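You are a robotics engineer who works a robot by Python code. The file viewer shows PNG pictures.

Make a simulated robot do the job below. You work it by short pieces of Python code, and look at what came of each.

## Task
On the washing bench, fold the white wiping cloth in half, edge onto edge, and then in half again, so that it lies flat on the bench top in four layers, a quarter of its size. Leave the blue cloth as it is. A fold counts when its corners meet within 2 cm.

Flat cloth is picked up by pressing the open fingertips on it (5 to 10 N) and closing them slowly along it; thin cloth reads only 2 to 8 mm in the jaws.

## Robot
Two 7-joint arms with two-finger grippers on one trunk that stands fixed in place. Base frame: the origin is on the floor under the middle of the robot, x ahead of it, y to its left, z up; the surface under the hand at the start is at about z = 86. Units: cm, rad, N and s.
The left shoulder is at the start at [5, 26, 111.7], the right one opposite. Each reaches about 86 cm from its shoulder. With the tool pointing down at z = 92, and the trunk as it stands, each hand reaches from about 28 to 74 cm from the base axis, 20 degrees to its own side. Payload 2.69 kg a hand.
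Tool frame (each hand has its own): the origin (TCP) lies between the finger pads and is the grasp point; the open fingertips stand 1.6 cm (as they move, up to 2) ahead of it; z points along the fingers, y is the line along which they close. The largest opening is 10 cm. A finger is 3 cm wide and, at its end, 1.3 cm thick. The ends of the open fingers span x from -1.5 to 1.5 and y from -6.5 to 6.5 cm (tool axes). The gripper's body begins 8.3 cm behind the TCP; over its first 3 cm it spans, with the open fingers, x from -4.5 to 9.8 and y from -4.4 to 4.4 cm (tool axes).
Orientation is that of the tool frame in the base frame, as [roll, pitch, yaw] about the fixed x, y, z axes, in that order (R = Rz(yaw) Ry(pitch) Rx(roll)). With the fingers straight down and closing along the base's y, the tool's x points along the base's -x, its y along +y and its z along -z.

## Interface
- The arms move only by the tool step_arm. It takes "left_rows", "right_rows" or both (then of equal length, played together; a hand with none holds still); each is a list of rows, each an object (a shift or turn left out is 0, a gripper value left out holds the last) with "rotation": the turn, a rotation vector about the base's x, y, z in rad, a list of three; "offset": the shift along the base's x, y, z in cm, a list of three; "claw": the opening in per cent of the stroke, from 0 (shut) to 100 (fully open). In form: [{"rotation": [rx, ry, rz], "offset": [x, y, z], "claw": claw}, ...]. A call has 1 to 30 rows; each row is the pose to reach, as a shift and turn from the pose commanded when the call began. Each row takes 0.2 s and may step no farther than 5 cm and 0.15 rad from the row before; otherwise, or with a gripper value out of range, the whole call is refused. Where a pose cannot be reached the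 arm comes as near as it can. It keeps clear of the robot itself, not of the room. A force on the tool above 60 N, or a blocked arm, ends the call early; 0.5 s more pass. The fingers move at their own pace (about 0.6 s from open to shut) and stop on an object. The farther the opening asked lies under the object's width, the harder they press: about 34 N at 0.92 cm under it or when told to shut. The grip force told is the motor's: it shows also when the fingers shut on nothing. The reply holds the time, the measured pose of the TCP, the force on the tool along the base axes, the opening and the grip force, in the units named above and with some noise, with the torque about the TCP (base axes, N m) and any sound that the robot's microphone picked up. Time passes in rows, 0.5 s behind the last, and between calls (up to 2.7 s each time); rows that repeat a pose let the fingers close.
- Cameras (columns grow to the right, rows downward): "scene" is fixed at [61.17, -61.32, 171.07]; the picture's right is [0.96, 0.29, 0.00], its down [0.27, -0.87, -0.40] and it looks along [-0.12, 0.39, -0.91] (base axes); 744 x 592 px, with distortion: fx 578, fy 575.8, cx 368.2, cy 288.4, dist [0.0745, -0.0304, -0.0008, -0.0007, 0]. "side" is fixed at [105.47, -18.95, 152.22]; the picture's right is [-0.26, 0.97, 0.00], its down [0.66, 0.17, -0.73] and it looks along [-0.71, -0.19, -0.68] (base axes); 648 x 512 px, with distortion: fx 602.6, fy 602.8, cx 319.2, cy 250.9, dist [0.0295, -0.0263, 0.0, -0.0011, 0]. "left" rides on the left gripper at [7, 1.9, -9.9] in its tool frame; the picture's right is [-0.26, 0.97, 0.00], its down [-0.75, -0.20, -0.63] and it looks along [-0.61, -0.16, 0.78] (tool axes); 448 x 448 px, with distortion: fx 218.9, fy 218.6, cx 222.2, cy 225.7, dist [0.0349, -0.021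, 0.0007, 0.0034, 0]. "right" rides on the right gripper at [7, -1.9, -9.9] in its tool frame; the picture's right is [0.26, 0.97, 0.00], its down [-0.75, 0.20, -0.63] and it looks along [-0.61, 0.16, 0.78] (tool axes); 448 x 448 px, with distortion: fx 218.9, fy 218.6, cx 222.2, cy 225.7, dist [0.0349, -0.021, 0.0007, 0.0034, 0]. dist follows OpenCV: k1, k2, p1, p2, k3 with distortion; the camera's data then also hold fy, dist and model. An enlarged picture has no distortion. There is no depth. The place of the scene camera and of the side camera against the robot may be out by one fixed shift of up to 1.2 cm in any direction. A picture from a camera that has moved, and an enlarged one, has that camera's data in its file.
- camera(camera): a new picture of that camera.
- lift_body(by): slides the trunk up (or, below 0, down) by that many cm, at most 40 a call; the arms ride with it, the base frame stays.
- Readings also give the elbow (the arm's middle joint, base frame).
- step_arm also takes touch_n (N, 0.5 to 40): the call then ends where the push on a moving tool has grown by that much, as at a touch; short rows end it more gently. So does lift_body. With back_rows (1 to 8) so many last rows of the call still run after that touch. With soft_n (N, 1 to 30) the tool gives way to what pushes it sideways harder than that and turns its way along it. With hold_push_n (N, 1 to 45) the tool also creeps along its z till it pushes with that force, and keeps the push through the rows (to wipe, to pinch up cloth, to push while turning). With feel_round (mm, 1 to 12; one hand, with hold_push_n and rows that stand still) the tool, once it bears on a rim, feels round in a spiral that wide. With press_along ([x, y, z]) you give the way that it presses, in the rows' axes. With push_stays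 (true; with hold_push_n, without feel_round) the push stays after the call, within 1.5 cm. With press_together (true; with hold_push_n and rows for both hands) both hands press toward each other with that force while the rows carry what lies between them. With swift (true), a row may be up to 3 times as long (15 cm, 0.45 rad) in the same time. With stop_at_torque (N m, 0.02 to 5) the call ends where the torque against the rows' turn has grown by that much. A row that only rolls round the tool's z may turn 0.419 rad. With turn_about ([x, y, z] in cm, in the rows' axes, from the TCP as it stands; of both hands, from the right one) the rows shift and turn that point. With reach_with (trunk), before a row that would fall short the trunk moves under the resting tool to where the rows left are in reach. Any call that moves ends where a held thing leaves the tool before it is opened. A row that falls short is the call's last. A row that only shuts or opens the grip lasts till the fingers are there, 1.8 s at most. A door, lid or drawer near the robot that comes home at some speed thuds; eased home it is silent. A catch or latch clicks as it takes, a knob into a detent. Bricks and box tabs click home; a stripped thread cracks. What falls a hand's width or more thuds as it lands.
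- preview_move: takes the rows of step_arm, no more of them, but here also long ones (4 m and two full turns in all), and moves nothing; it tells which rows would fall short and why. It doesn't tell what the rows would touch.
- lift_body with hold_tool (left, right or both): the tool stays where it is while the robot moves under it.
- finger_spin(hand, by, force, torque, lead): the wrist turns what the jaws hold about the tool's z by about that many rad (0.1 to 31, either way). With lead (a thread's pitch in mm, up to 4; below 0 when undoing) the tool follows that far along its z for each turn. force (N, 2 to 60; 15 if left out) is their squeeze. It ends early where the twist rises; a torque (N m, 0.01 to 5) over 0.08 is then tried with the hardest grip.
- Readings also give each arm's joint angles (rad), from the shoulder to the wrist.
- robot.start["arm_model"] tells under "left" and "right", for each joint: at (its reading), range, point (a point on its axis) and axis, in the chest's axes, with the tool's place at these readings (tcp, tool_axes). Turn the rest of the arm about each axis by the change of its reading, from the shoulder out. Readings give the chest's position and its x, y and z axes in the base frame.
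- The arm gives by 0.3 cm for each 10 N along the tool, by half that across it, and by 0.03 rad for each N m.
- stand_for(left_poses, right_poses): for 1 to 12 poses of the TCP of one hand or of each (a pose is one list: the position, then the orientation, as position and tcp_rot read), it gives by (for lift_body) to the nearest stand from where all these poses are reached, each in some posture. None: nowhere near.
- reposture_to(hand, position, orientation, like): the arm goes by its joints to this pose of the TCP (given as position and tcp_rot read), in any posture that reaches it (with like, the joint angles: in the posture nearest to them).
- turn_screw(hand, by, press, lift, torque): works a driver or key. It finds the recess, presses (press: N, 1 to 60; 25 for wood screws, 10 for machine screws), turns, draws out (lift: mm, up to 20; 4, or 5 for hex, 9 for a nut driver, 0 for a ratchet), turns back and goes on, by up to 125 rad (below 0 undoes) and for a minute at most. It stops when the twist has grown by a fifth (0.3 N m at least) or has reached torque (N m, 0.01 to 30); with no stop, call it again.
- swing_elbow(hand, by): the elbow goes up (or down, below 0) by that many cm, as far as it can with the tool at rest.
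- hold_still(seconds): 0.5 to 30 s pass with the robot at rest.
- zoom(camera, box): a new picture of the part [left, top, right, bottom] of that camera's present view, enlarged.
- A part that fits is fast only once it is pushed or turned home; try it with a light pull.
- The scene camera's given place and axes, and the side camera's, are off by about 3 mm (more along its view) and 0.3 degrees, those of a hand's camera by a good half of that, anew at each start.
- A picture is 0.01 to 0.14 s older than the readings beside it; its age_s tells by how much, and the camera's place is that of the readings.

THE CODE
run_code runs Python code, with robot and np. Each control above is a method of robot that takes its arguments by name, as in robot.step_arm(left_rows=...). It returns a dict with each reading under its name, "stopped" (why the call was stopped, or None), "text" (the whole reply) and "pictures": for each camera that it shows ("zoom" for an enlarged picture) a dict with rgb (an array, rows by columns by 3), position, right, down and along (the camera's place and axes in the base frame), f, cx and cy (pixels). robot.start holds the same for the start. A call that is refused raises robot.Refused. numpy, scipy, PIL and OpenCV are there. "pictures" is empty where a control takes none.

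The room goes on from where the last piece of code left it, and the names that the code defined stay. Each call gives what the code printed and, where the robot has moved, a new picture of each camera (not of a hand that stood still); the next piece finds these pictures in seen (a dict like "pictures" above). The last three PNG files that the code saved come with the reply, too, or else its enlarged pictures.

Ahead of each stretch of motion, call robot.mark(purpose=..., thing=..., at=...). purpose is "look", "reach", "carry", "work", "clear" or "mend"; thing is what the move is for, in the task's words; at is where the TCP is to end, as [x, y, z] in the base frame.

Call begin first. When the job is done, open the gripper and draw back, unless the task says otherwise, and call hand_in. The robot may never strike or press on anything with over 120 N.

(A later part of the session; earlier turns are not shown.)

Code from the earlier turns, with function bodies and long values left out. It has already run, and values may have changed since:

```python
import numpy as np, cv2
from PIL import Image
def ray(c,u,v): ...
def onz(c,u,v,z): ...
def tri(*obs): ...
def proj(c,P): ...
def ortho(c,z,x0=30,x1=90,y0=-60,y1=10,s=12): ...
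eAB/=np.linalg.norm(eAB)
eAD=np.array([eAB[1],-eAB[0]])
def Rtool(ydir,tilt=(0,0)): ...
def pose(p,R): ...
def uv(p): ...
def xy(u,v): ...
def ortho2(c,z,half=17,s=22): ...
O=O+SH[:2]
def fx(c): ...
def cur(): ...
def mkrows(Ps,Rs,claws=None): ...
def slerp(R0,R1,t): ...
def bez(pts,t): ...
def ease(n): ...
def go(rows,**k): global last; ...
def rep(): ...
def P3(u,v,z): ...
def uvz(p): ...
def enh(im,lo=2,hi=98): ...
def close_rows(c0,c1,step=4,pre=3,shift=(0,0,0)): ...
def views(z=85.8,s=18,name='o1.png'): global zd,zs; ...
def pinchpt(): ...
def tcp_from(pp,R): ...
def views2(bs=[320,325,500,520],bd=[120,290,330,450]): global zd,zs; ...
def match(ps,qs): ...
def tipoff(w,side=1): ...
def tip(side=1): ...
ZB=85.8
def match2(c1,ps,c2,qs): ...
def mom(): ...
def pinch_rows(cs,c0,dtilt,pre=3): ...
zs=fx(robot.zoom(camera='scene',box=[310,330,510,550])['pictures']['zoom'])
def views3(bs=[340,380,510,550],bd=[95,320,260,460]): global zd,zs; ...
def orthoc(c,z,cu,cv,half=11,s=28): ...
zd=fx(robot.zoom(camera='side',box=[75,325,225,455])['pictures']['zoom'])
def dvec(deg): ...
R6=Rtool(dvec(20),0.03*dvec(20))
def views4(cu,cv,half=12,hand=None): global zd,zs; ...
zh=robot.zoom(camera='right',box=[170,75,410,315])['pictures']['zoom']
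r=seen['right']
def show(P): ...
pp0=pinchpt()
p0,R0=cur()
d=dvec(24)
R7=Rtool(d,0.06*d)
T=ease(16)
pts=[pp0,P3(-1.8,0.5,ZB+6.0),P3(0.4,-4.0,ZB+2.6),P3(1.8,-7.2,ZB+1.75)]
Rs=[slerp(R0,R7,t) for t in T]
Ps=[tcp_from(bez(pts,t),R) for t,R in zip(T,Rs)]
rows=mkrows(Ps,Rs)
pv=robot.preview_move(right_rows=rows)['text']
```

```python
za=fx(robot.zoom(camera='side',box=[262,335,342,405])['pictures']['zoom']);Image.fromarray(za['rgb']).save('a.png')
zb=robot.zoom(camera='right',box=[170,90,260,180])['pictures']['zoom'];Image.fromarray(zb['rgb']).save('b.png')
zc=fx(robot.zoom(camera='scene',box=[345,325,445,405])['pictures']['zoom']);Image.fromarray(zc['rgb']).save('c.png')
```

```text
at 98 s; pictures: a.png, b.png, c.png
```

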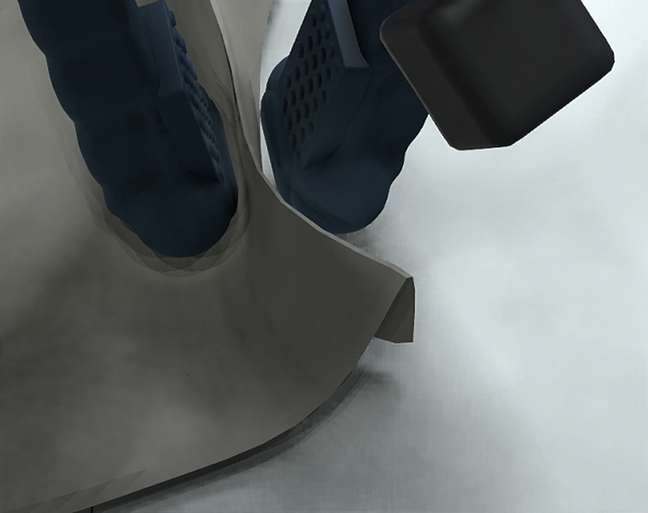

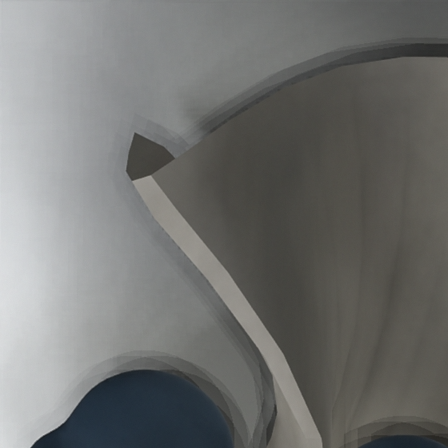

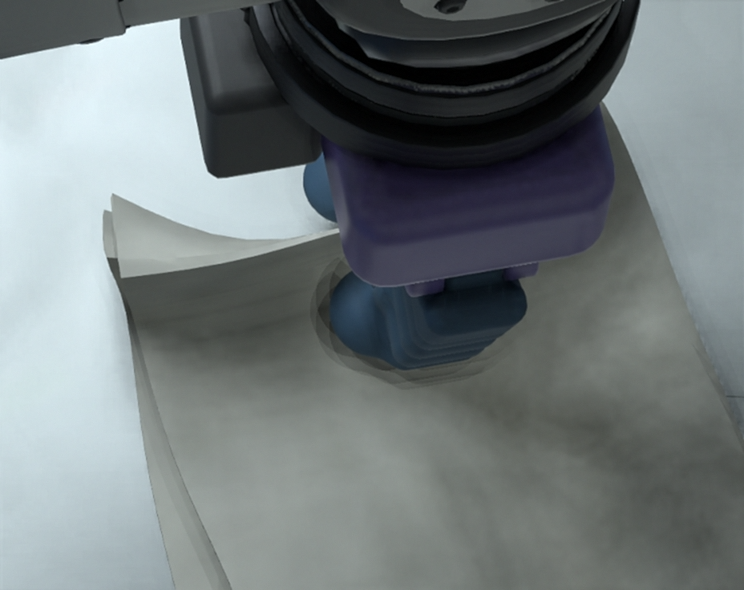

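```python
for n,p,q in [('apex+u',(133,181),(412,277)),('edge+u',(135,132),(413,342))]:
    P,e=tri((zb,*p),(za,*q)); print(n,show(P),round(e[0],2))
r=seen['right']
for n,p,q in [('apex-u',(204,292),(122,277)),('edge-u',(177,274),(113,194))]:
    P,e=tri((r,*p),(zc,*q)); print(n,show(P),round(e[0],2))
```

```text
apex+u [ 6.44 -7.56  2.19] 0.09
edge+u [ 6.36 -7.62  0.09] 0.1
apex-u [-3.66 -9.25  3.79] 0.15
edge-u [ -2.67 -11.02   2.73] 0.11
at 98 s; pictures: none, as the robot has not moved
```

```python
pp0=pinchpt();p0,R0=cur(); d=dvec(14); D3=np.array([*d,0]); Z=np.array([0,0,1.])
PP=[pp0-D3*a+Z*b for a,b in [(0.2,0.5),(0.9,0.85),(1.9,0.9),(2.9,0.8),(3.5,0.4),(3.55,0.0),(3.2,-0.3),(2.6,-0.5),(2.0,-0.62)]]
Ps=[tcp_from(p,R0) for p in PP]; cl=[None]*len(Ps)
pf=Ps[-1]; y=R0[:,1].copy(); y[2]=0
for w in (1.5,2.5,3.5,4.5,5.5,6.5):
    Ps.append(pf-y*(w-0.7)/2*0.8+Z*0.12*min(1,w/3.5)); cl.append(w*10)
print(np.array([show(p) for p in Ps]))
rows=mkrows(Ps,[R0]*len(Ps),cl)
go(rows);mom()
views4(0,-3,14)
```

```text
[[  1.85  -7.56   3.52]
 [  2.02  -8.24   3.87]
 [  2.26  -9.21   3.92]
 [  2.5  -10.18   3.82]
 [  2.65 -10.76   3.42]
 [  2.66 -10.81   3.02]
 [  2.57 -10.47   2.72]
 [  2.43  -9.89   2.52]
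 [  2.28  -9.31   2.4 ]
 [  2.41  -9.6    2.45]
 [  2.57  -9.96   2.49]
 [  2.73 -10.33   2.52]
 [  2.9  -10.7    2.52]
 [  3.06 -11.06   2.52]
 [  3.22 -11.43   2.52]]
stopped None pos [ 55.68 -31.22  88.11] uv [  3.33 -11.32] rot [3.08 0.   0.48] F [0.5, 0.4, -0.2] M [0.02, -0.02, 0.0] w 6.44 gf 0.1 q [1.316, 0.798, -1.279, 1.494, -1.812, 1.672, 0.178] elbow [28.79, -48.58, 106.17]
M_u,M_v -0.003030402392577132 0.0281214626457989 F_u,F_v,Fz 0.6251569035490324 0.1384877104474827 -0.2
at 101 s; pictures: scene, right, side, zd.png, zs.png, o1.png
```

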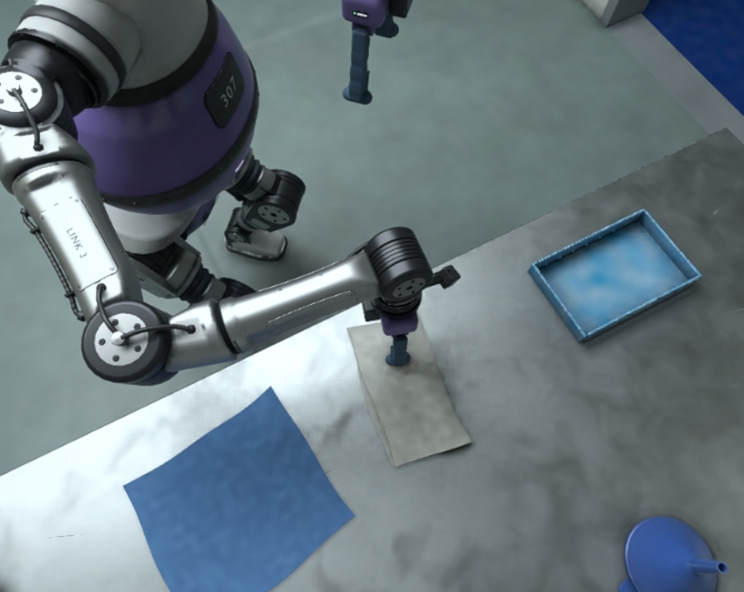

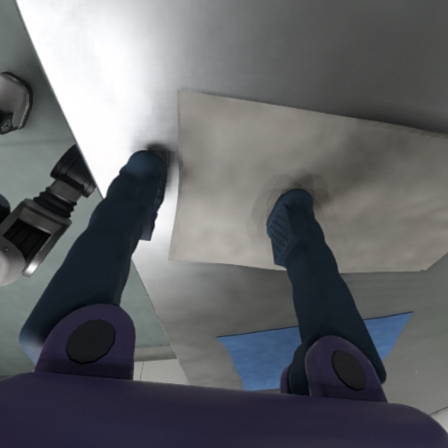

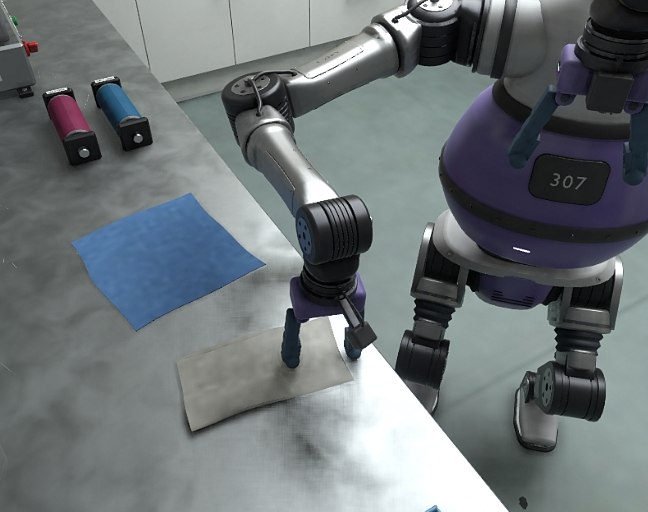

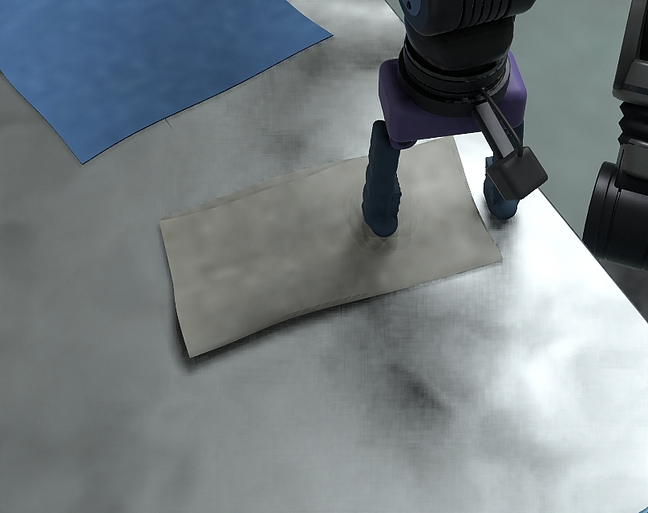

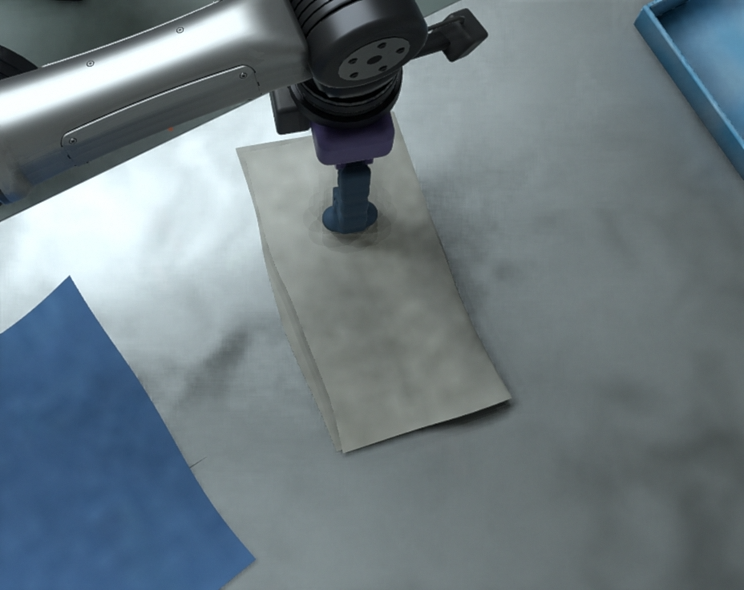

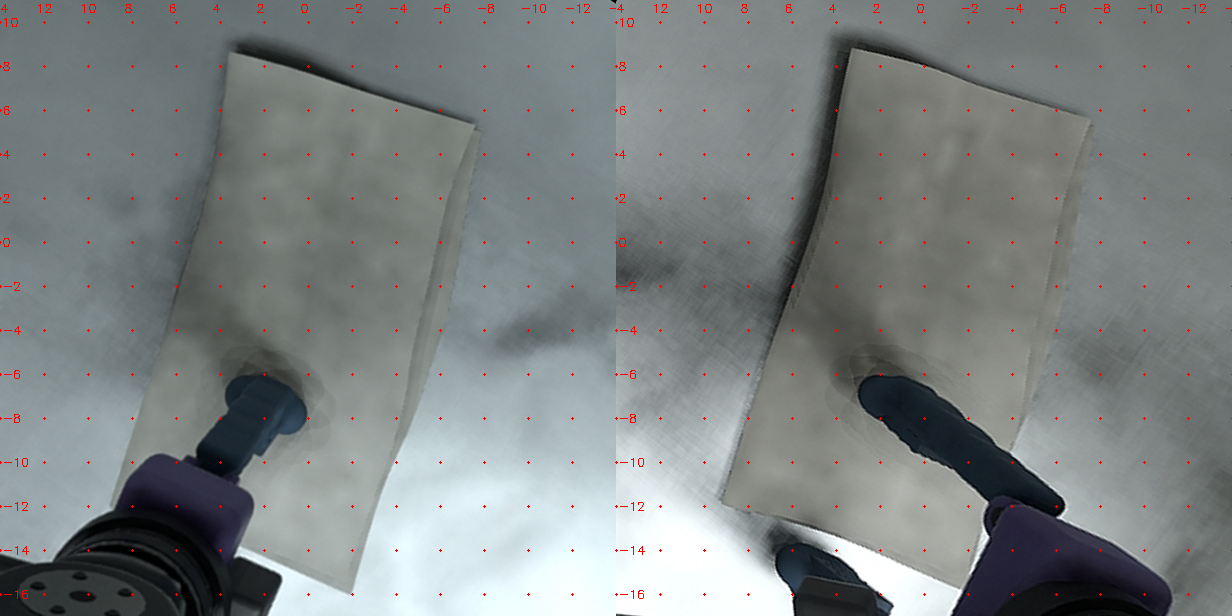

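```python
za=fx(robot.zoom(camera='side',box=[165,345,295,445])['pictures']['zoom']);Image.fromarray(za['rgb']).save('a.png')
zc=fx(robot.zoom(camera='scene',box=[370,375,490,475])['pictures']['zoom']);Image.fromarray(zc['rgb']).save('c.png')
zb=robot.zoom(camera='right',box=[290,100,448,290])['pictures']['zoom'];Image.fromarray(zb['rgb']).save('b.png')
for n,p,q in [('far+u',(511,399),(190,357)),('far-u top',(343,453),(160,220))]:
    P,e=tri((zs,*p),(zd,*q)); print(n,show(P),round(e[0],2))
match2(zs,[(490,365),(470,325),(455,290),(440,245),(425,200)],zd,[(190,357),(230,342),(275,323),(320,309),(370,297),(430,281),(502,261)])
```

```text
far+u [3.45 8.79 0.45] 0.04
far-u top [-7.59  5.43  0.19] 0.06
(490, 365) [ 3.76  6.2  85.86] 0.013
(470, 325) [ 4.27  3.34 85.91] 0.022
(455, 290) [ 4.9   0.86 85.81] 0.031
(440, 245) [ 5.93 -2.17 85.78] 0.035
(425, 200) [ 7.05 -5.45 85.71] 0.043
at 101 s; pictures: a.png, c.png, b.png
```

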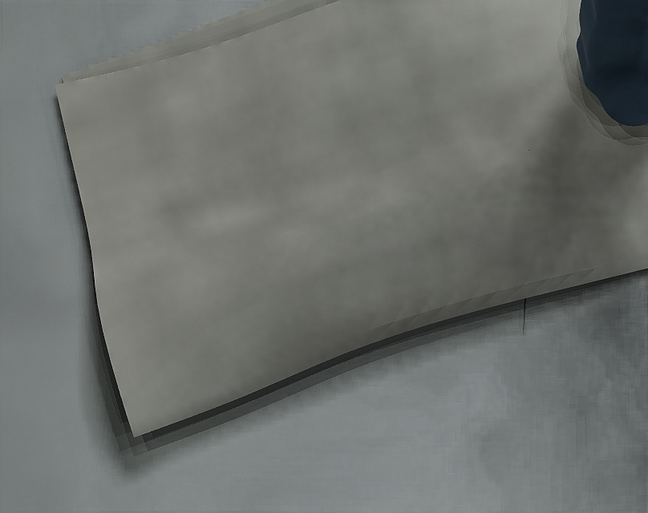

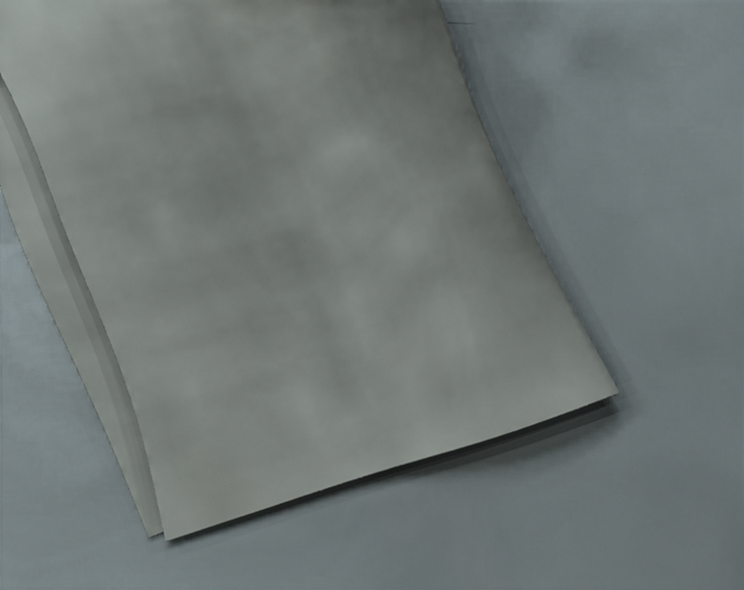

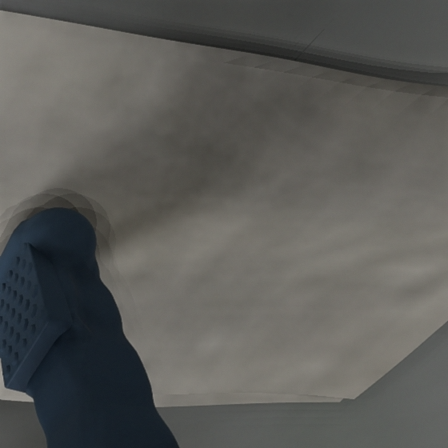

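```python
def grab(n,cu,cv,half,k=3):
    c=fx(robot.start['pictures'][n])
    w=proj(c,[P3(cu+a,cv+b,z) for a in (-half,half) for b in (-half,half) for z in (86,88)])
    H,W_=c['rgb'].shape[:2]
    box=[int(max(0,w[:,0].min())),int(max(0,w[:,1].min())),int(min(W_,w[:,0].max())),int(min(H,w[:,1].max()))]
    cs=[fx(robot.zoom(camera=n,box=box)['pictures']['zoom']) for _ in range(k)]
    c=dict(cs[0]); c['g']=np.mean([x['rgb'].astype(np.float32).mean(2) for x in cs],0).astype(np.float32); return c
def hmap(cu,cv,half=12,s=10,sig=1.1):
    c1=grab('scene',cu,cv,half);c2=grab('side',cu,cv,half)
    us=np.arange(cu+half,cu-half,-1/s); vs=np.arange(cv+half,cv-half,-1/s)
    V,U=np.meshgrid(vs,us,indexing='ij'); P=(O+U[...,None]*eAB+V[...,None]*eAD).reshape(-1,2)
    hs=np.arange(-0.3,3.6,0.1); S_=[]
    for h in hs:
        I=[]
        for c in (c1,c2):
            w=proj(c,np.concatenate([P,np.full((len(P),1),ZB+h)],1)).reshape(*U.shape,2).astype(np.float32)
            g=np.log(cv2.remap(c['g'],w[...,0],w[...,1],cv2.INTER_LINEAR)+5)
            g=cv2.GaussianBlur(g,(0,0),0.12*s)-cv2.GaussianBlur(g,(0,0),0.45*s); I.append(np.clip(g,-0.02,0.02))
        G=lambda x: cv2.GaussianBlur(x,(0,0),sig*s)
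        S_.append(G(I[0]*I[1])/np.sqrt(G(I[0]**2)*G(I[1]**2)+1e-12))
    S_=np.array(S_); return us,vs,hs[S_.argmax(0)],S_.max(0),c1
def showmap(cu,cv,half=12,step=1.5):
    us,vs,Hm,Q,c1=hmap(cu,cv,half)
    s=int(380/half); im=orthoc(c1,86.2,cu,cv,half,s=s)
    for i in range(5,len(vs),int(step*10)):
        for j in range(5,len(us),int(step*10)):
            if Q[i,j]>0.55: cv2.putText(im,'%.1f'%Hm[i,j],(int(j*s/10)-10,int(i*s/10)+4),0,0.42,(0,0,200),1,cv2.LINE_AA)
    Image.fromarray(im).save('hm.png')
showmap(0.5,-3.5,13)
```

```text
at 101 s; pictures: hm.png
```

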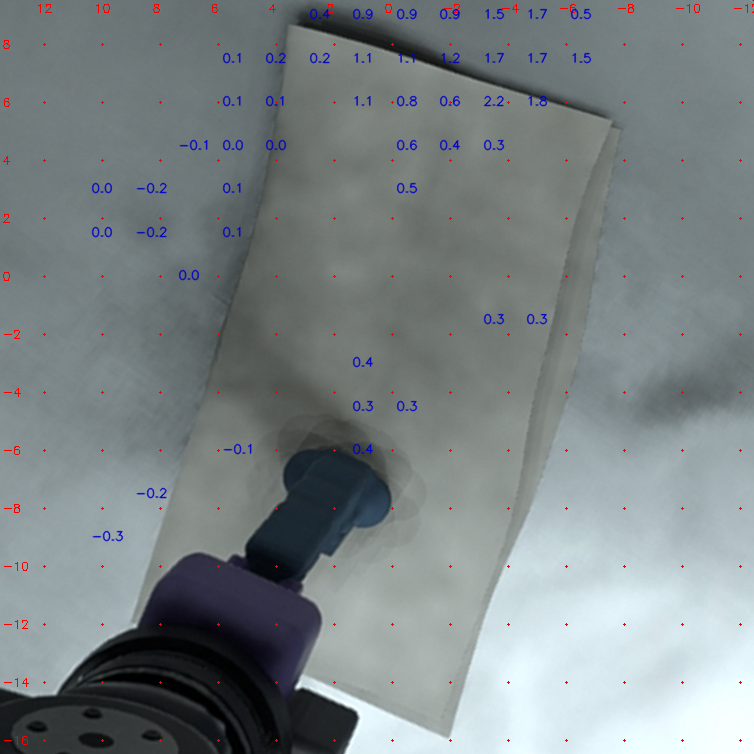

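```python
p0,R0=cur(); d=dvec(14); R8=Rtool(d)
tgt=P3(2.7,1.6,89.4)
T=ease(9); pts=[p0,p0+[0,0,4.0],tgt+[0,0,3.0],tgt]
Ps=[bez(pts,t) for t in T]; Rs=[slerp(R0,R8,t) for t in T]
rows=mkrows(Ps,Rs)
pv=robot.preview_move(right_rows=rows)['text'];print(pv)
assert 'every row' in pv
robot.mark(purpose='work',thing='white wiping cloth, press the first fold flat',at=[float(x) for x in P3(2.7,1.6,88.0)])
go(rows)
Ps=[P3(2.7,1.6,z) for z in (89.0,88.6,88.3,88.05,87.85,87.65,87.45)]
go(mkrows(Ps,[R8]*len(Ps)),touch_n=7);mom()
views4(0.5,-3,14)
```

```text
every row is in reach
stopped None pos [ 65.39 -39.87  89.4 ] uv [2.68 1.67] rot [3.14 0.   0.64] F [1.1, 0.3, 0.3] M [-0.02, 0.0, -0.02] w 6.44 gf 0.0 q [1.436, 0.579, -1.283, 0.749, -1.806, 1.63, -0.499] elbow [33.63, -42.26, 108.64]
stopped stopped in row 7 (right hand): the force on the tool changed by as much as was asked; the commanded pose now lies on the row's line, as far along as the tool got pos [ 65.3  -40.03  88.32] uv [2.5 1.7] rot [-3.14 -0.    0.65] F [-0.3, -0.4, 2.3] M [-0.07, -0.07, -0.03] w 6.44 gf 0.0 q [1.417, 0.581, -1.285, 0.75, -1.805, 1.611, -0.506] elbow [33.63, -42.64, 107.74]
M_u,M_v -0.09842511926029616 -0.010606408374019959 F_u,F_v,Fz -0.4997016022829236 0.017271614744397482 2.3
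at 105 s; pictures: scene, right, side, zd.png, zs.png, o1.png
```

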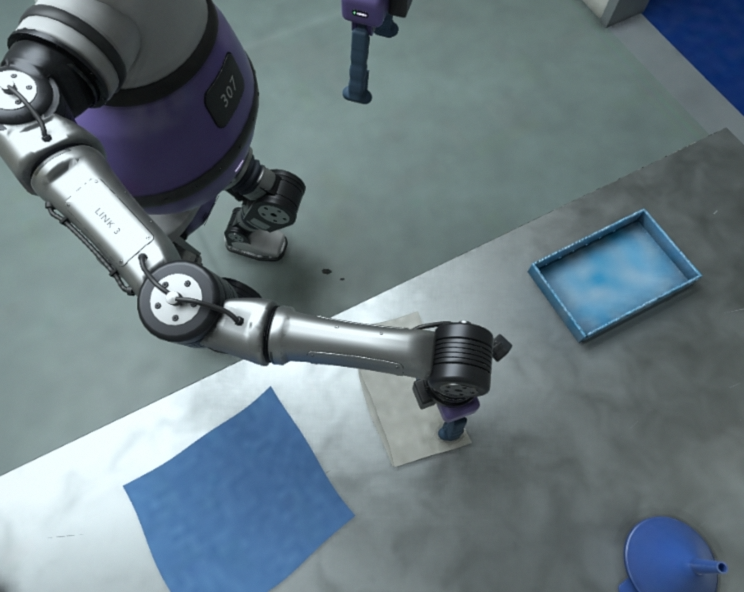

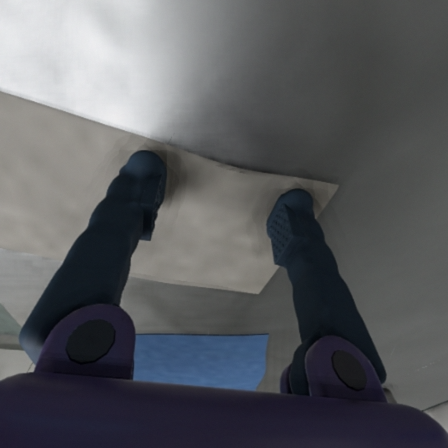

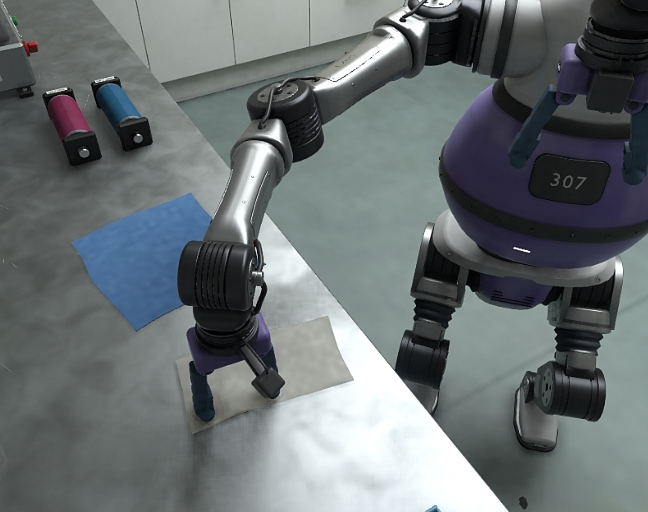

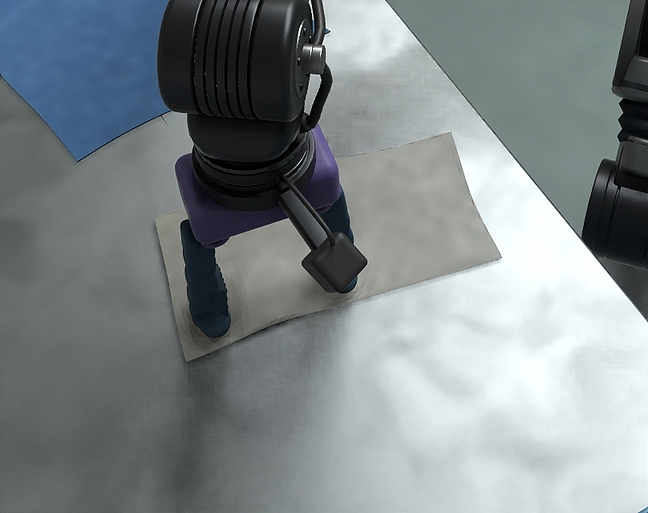

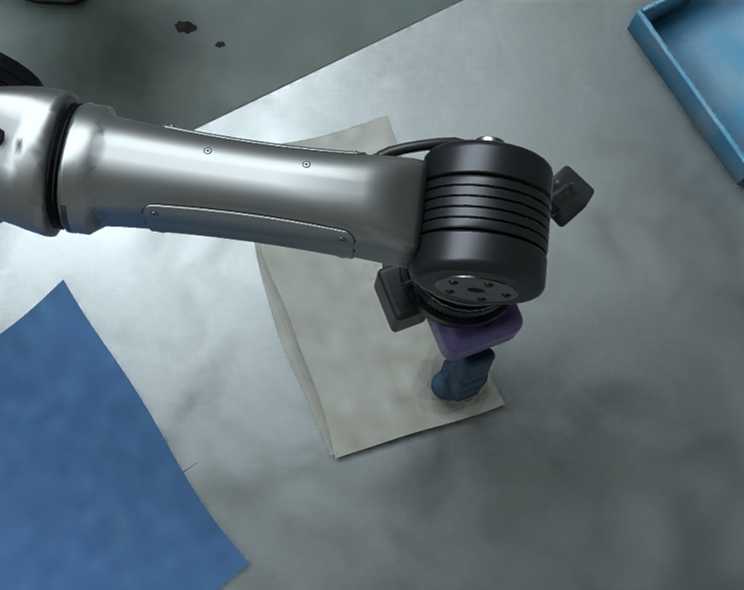

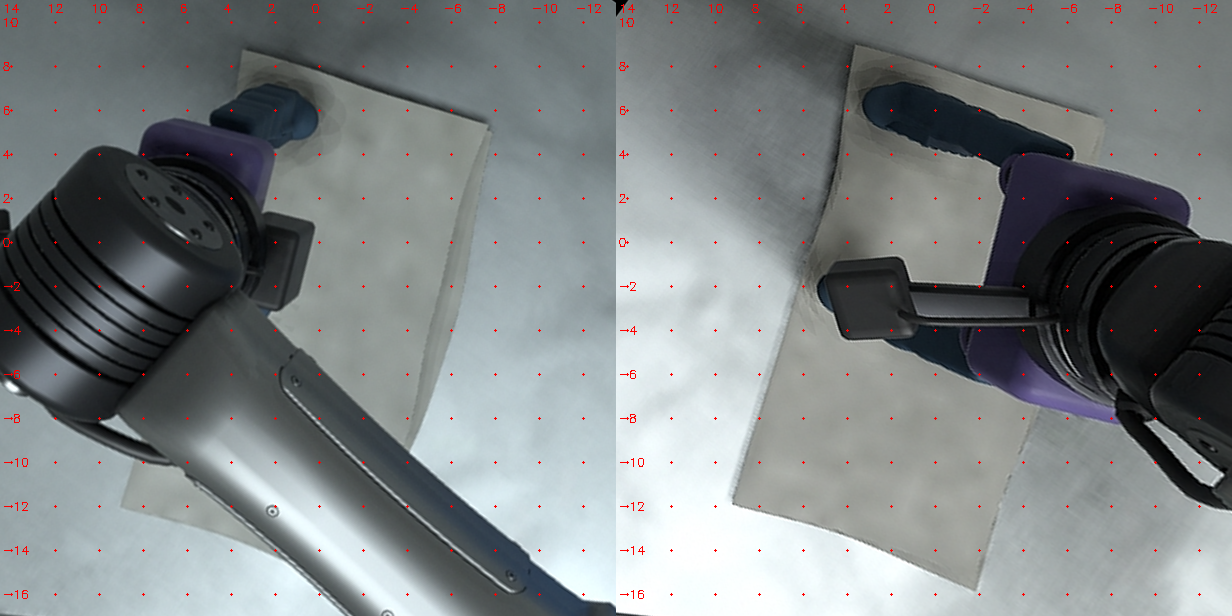

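```python
p0,R0=cur(); d=dvec(18); R9=Rtool(d,0.035*d)
tgt=P3(4.1,-10.55,89.3)
T=ease(10); pts=[p0,p0+[0,0,4.0],tgt+[0,0,3.0],tgt]
Ps=[bez(pts,t) for t in T]; Rs=[slerp(R0,R9,t) for t in T]
rows=mkrows(Ps,Rs,[None]*4+[58]*6)
pv=robot.preview_move(right_rows=rows)['text'];print(pv)
assert 'every row' in pv
robot.mark(purpose='reach',thing='white wiping cloth, near short edge',at=[float(x) for x in P3(4.1,-10.55,88.1)])
go(rows)
views4(0.5,-3,14)
zh=robot.zoom(camera='right',box=[110,70,330,290])['pictures']['zoom'];Image.fromarray(zh['rgb']).save('zh.png')
```

```text
every row is in reach
stopped None pos [ 56.64 -30.84  89.21] uv [  4.23 -10.81] rot [ 3.11 -0.    0.57] F [0.0, 0.4, 0.8] M [0.02, 0.0, 0.0] w 5.76 gf 0.0 q [1.337, 0.77, -1.271, 1.443, -1.791, 1.684, 0.058] elbow [29.58, -47.76, 106.58]
at 108 s; pictures: scene, right, side, zs.png, o1.png, zh.png
```

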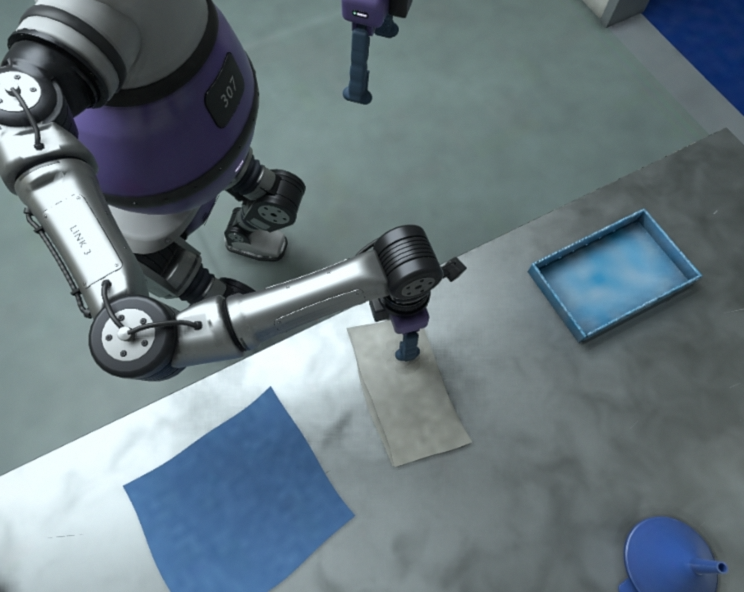

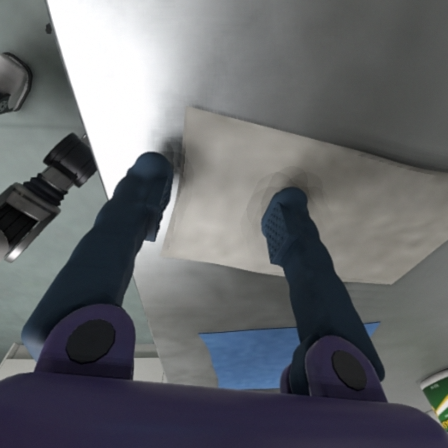

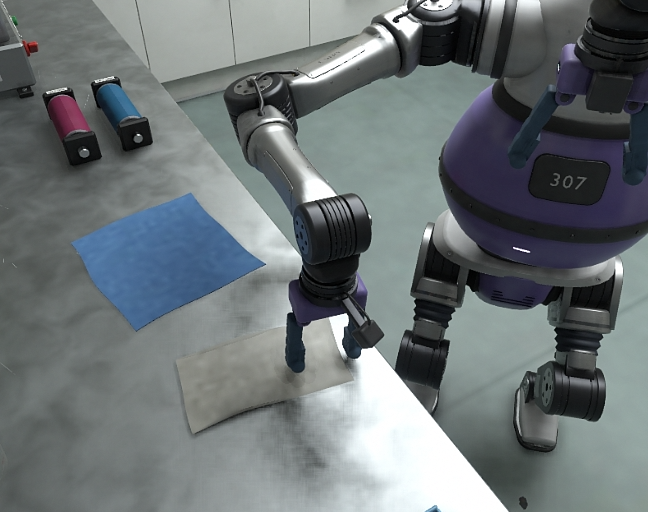

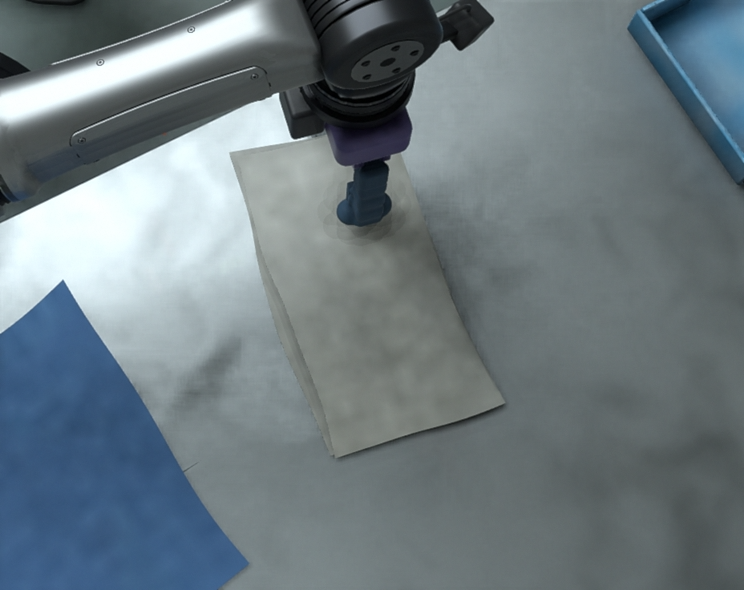

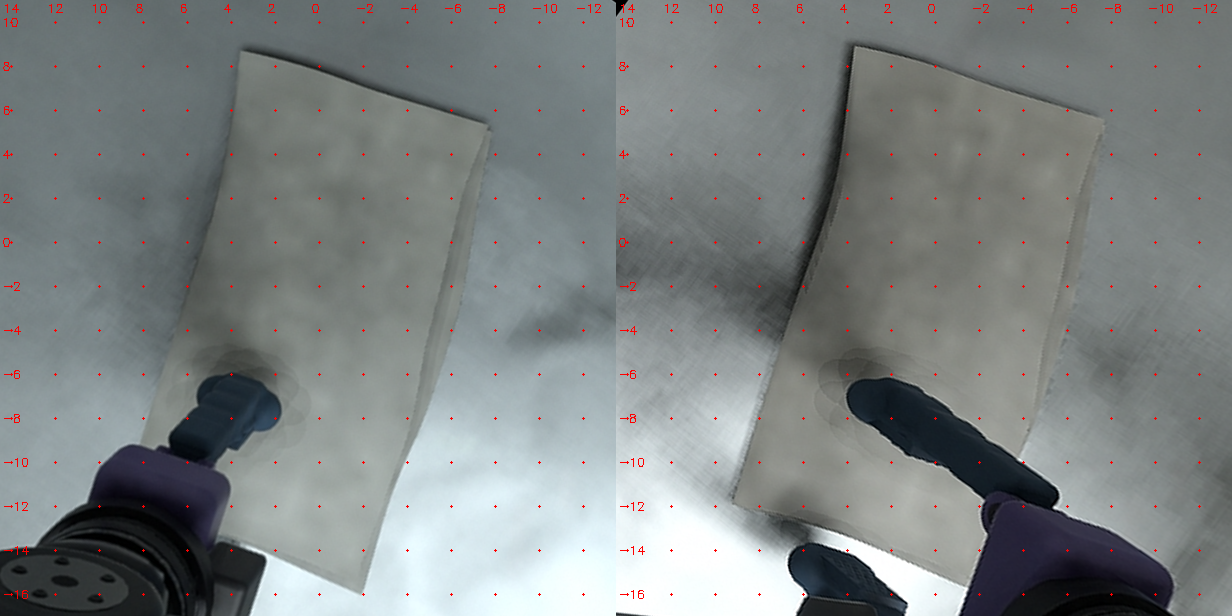

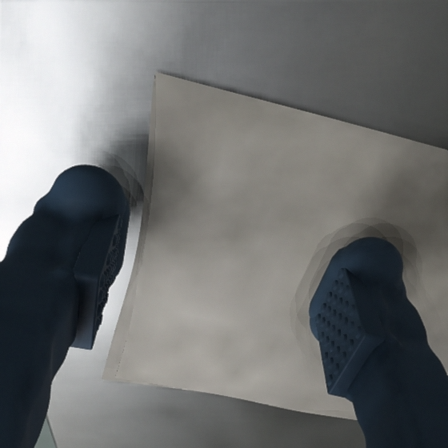

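```python
E=np.array([uv(onz(zh,*p,86.0)) for p in [(156,72),(148,170),(137,245),(103,378)]]); print(E)
duv=np.array([d@eAB,d@eAD]); nuv=np.array([duv[1],-duv[0]])
c_uv=uv(cur()[0]); print('edge rel. TCP along d',(E-c_uv)@duv,'across',(E-c_uv)@nuv)
de=np.interp(0,((E-c_uv)@nuv)[::-1],((E-c_uv)@duv)[::-1]); print(de)
assert -3.6<de<-2.2
cc=c_uv+duv*(de+2.95)
Ps=[P3(*cc,z) for z in (88.8,88.5,88.25,88.05,87.85,87.65,87.45)]
go(mkrows(Ps,[R9]*len(Ps)),touch_n=4);mom()
ax=np.cross([0,0,-1.],[*d,0])
def pinch_rows(cs,c0,dtilt,pre=3):
    n=len(cs)
    return [{'offset':[0,0,0]}]*pre+[{'offset':[float(x) for x in (*(d*(c0-c)/20*0.97),0)],'rotation':[float(x) for x in ax*dtilt*(i+1)/n],'claw':float(c)} for i,c in enumerate(cs)]
rows=pinch_rows([54,50,46,42,38,34,30,26,22,18,14,10,6],58,0.035)
rows.append({**rows[-1],'offset':[float(x) for x in (*(d*2.62),0)],'claw':0.0})
go(rows,hold_push_n=7);mom();print(show(pinchpt()))
views4(0.5,-3,14)
zh=robot.zoom(camera='right',box=[150,80,370,300])['pictures']['zoom'];Image.fromarray(zh['rgb']).save('zh.png')
```

```text
[[  9.13 -12.27]
 [  6.59 -12.91]
 [  4.11 -13.7 ]
 [ -2.07 -16.29]]
edge rel. TCP along d [-2.9  -2.73 -2.71 -3.26] across [ 4.22  1.6  -1.   -7.68]
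-2.719525773084598
stopped stopped in row 7 (right hand): the force on the tool changed by as much as was asked; the commanded pose now lies on the row's line, as far along as the tool got pos [ 56.76 -31.05  88.16] uv [  4.14 -10.58] rot [ 3.11 -0.    0.58] F [-0.6, -0.1, 1.0] M [0.03, -0.01, -0.03] w 5.76 gf 0.7 q [1.321, 0.77, -1.276, 1.429, -1.799, 1.662, 0.038] elbow [29.24, -47.5, 106.13]
M_u,M_v 0.011030328930322316 0.029636663842087466 F_u,F_v,Fz -0.4542455663942666 -0.404550324942586 1.0
stopped None pos [ 58.25 -33.11  87.94] uv [ 3.47 -8.13] rot [ 3.07 -0.    0.58] F [-0.5, 0.7, 7.3] M [-0.09, 0.0, -0.07] w 0.88 gf 33.6 q [1.328, 0.77, -1.286, 1.37, -1.834, 1.642, -0.017] elbow [29.75, -47.4, 106.07]
M_u,M_v -0.05645488556974898 -0.07009169633634607 F_u,F_v,Fz 0.23151938500630842 -0.8284918674110813 7.3
[ 3.45 -8.06  1.04]
at 114 s; pictures: scene, right, side, zs.png, o1.png, zh.png
```

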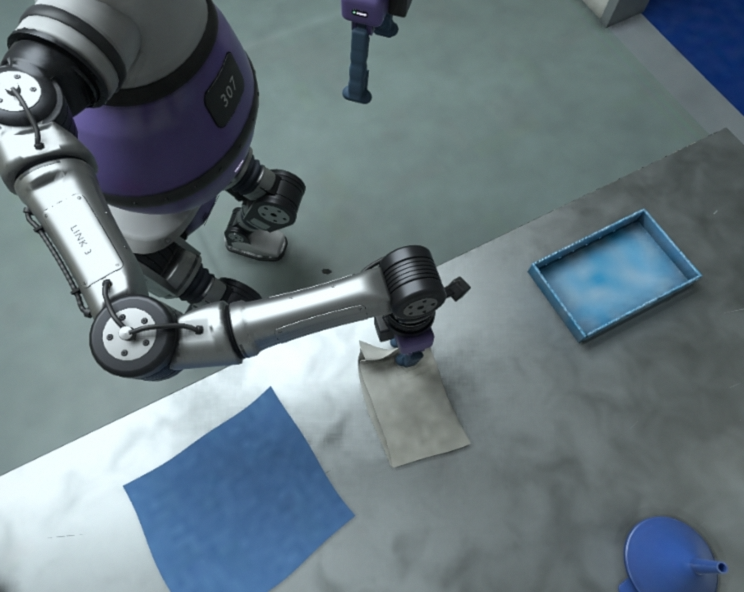

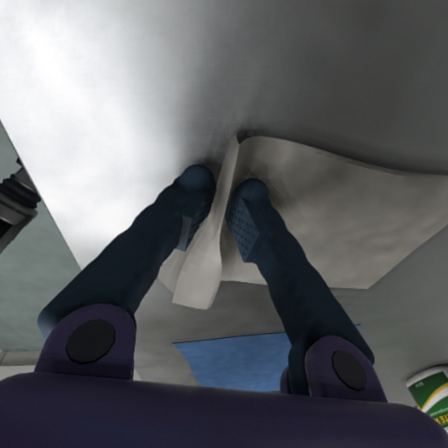

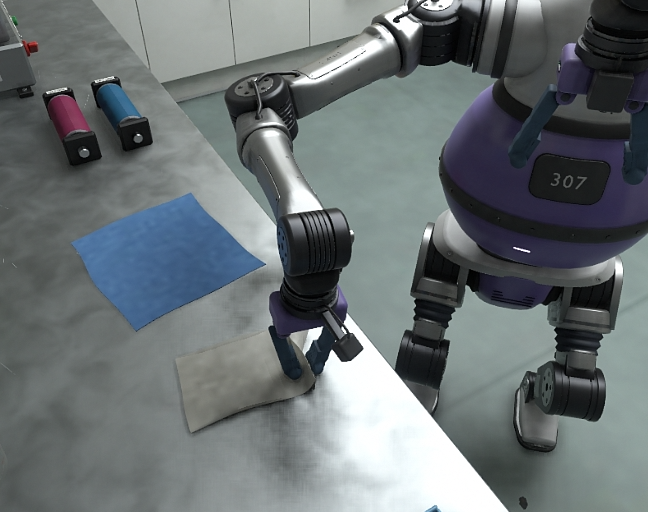

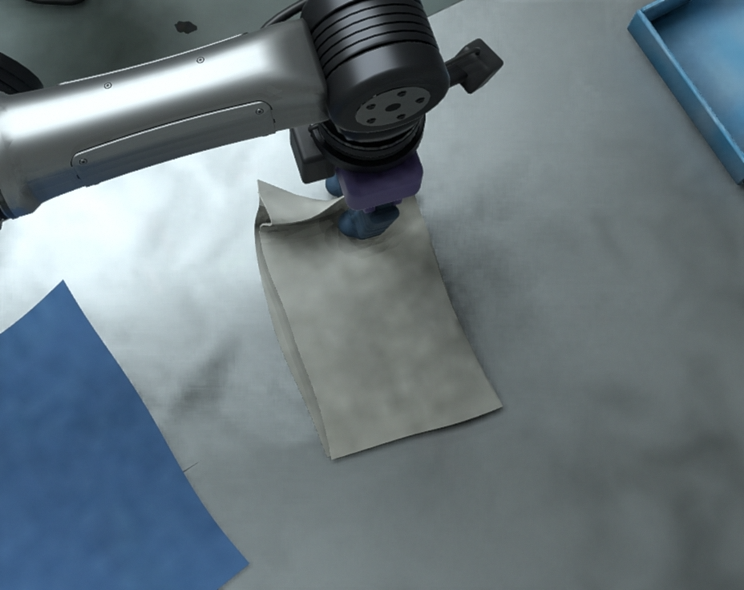

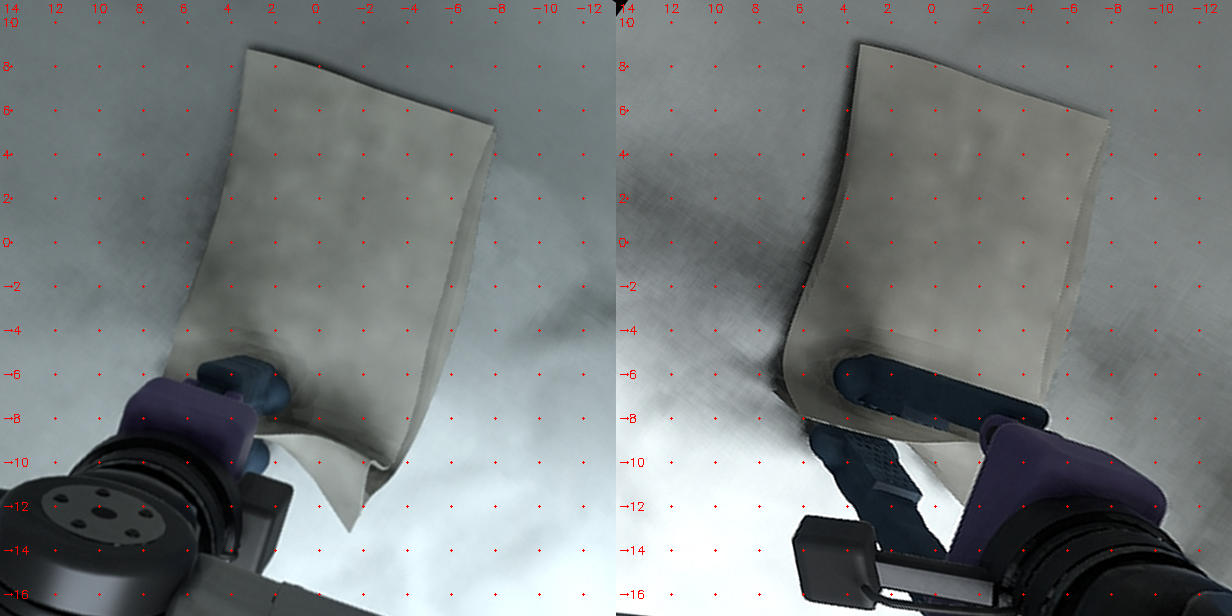

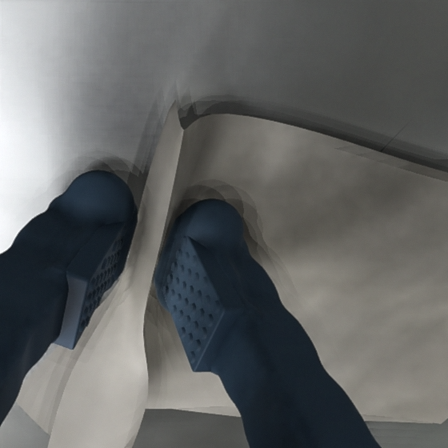

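```python
pp0=pinchpt();p0,R0=cur()
R10=Rtool(dvec(60))
T=ease(16); pts=[pp0,P3(4.2,-8.6,ZB+3.6),P3(10,-8.4,ZB+3.8),P3(14.5,-7.8,ZB+5.0)]
Rs=[slerp(R0,R10,t**1.2) for t in T]; Ps=[tcp_from(bez(pts,t),R) for t,R in zip(T,Rs)]
rows=mkrows(Ps,Rs)
pv=robot.preview_move(right_rows=rows)['text'];print(pv)
assert 'every row' in pv
robot.mark(purpose='work',thing='white wiping cloth, second fold: lift its near edge and turn it within reach',at=[float(x) for x in Ps[-1]])
go(rows);print(show(pinchpt()))
views4(6,-3,14)
```

```text
every row is in reach
stopped None pos [ 65.31 -24.83  91.64] uv [14.35 -7.83] rot [ 3.14  0.   -0.16] F [0.7, 0.6, -0.1] M [0.06, 0.01, 0.11] w 0.88 gf 33.3 q [1.442, 0.396, -1.244, 0.883, -1.838, 1.709, 0.606] elbow [36.4, -36.9, 108.62]
[14.34 -7.83  4.74]
at 119 s; pictures: scene, right, side, zd.png, zs.png, o1.png
```

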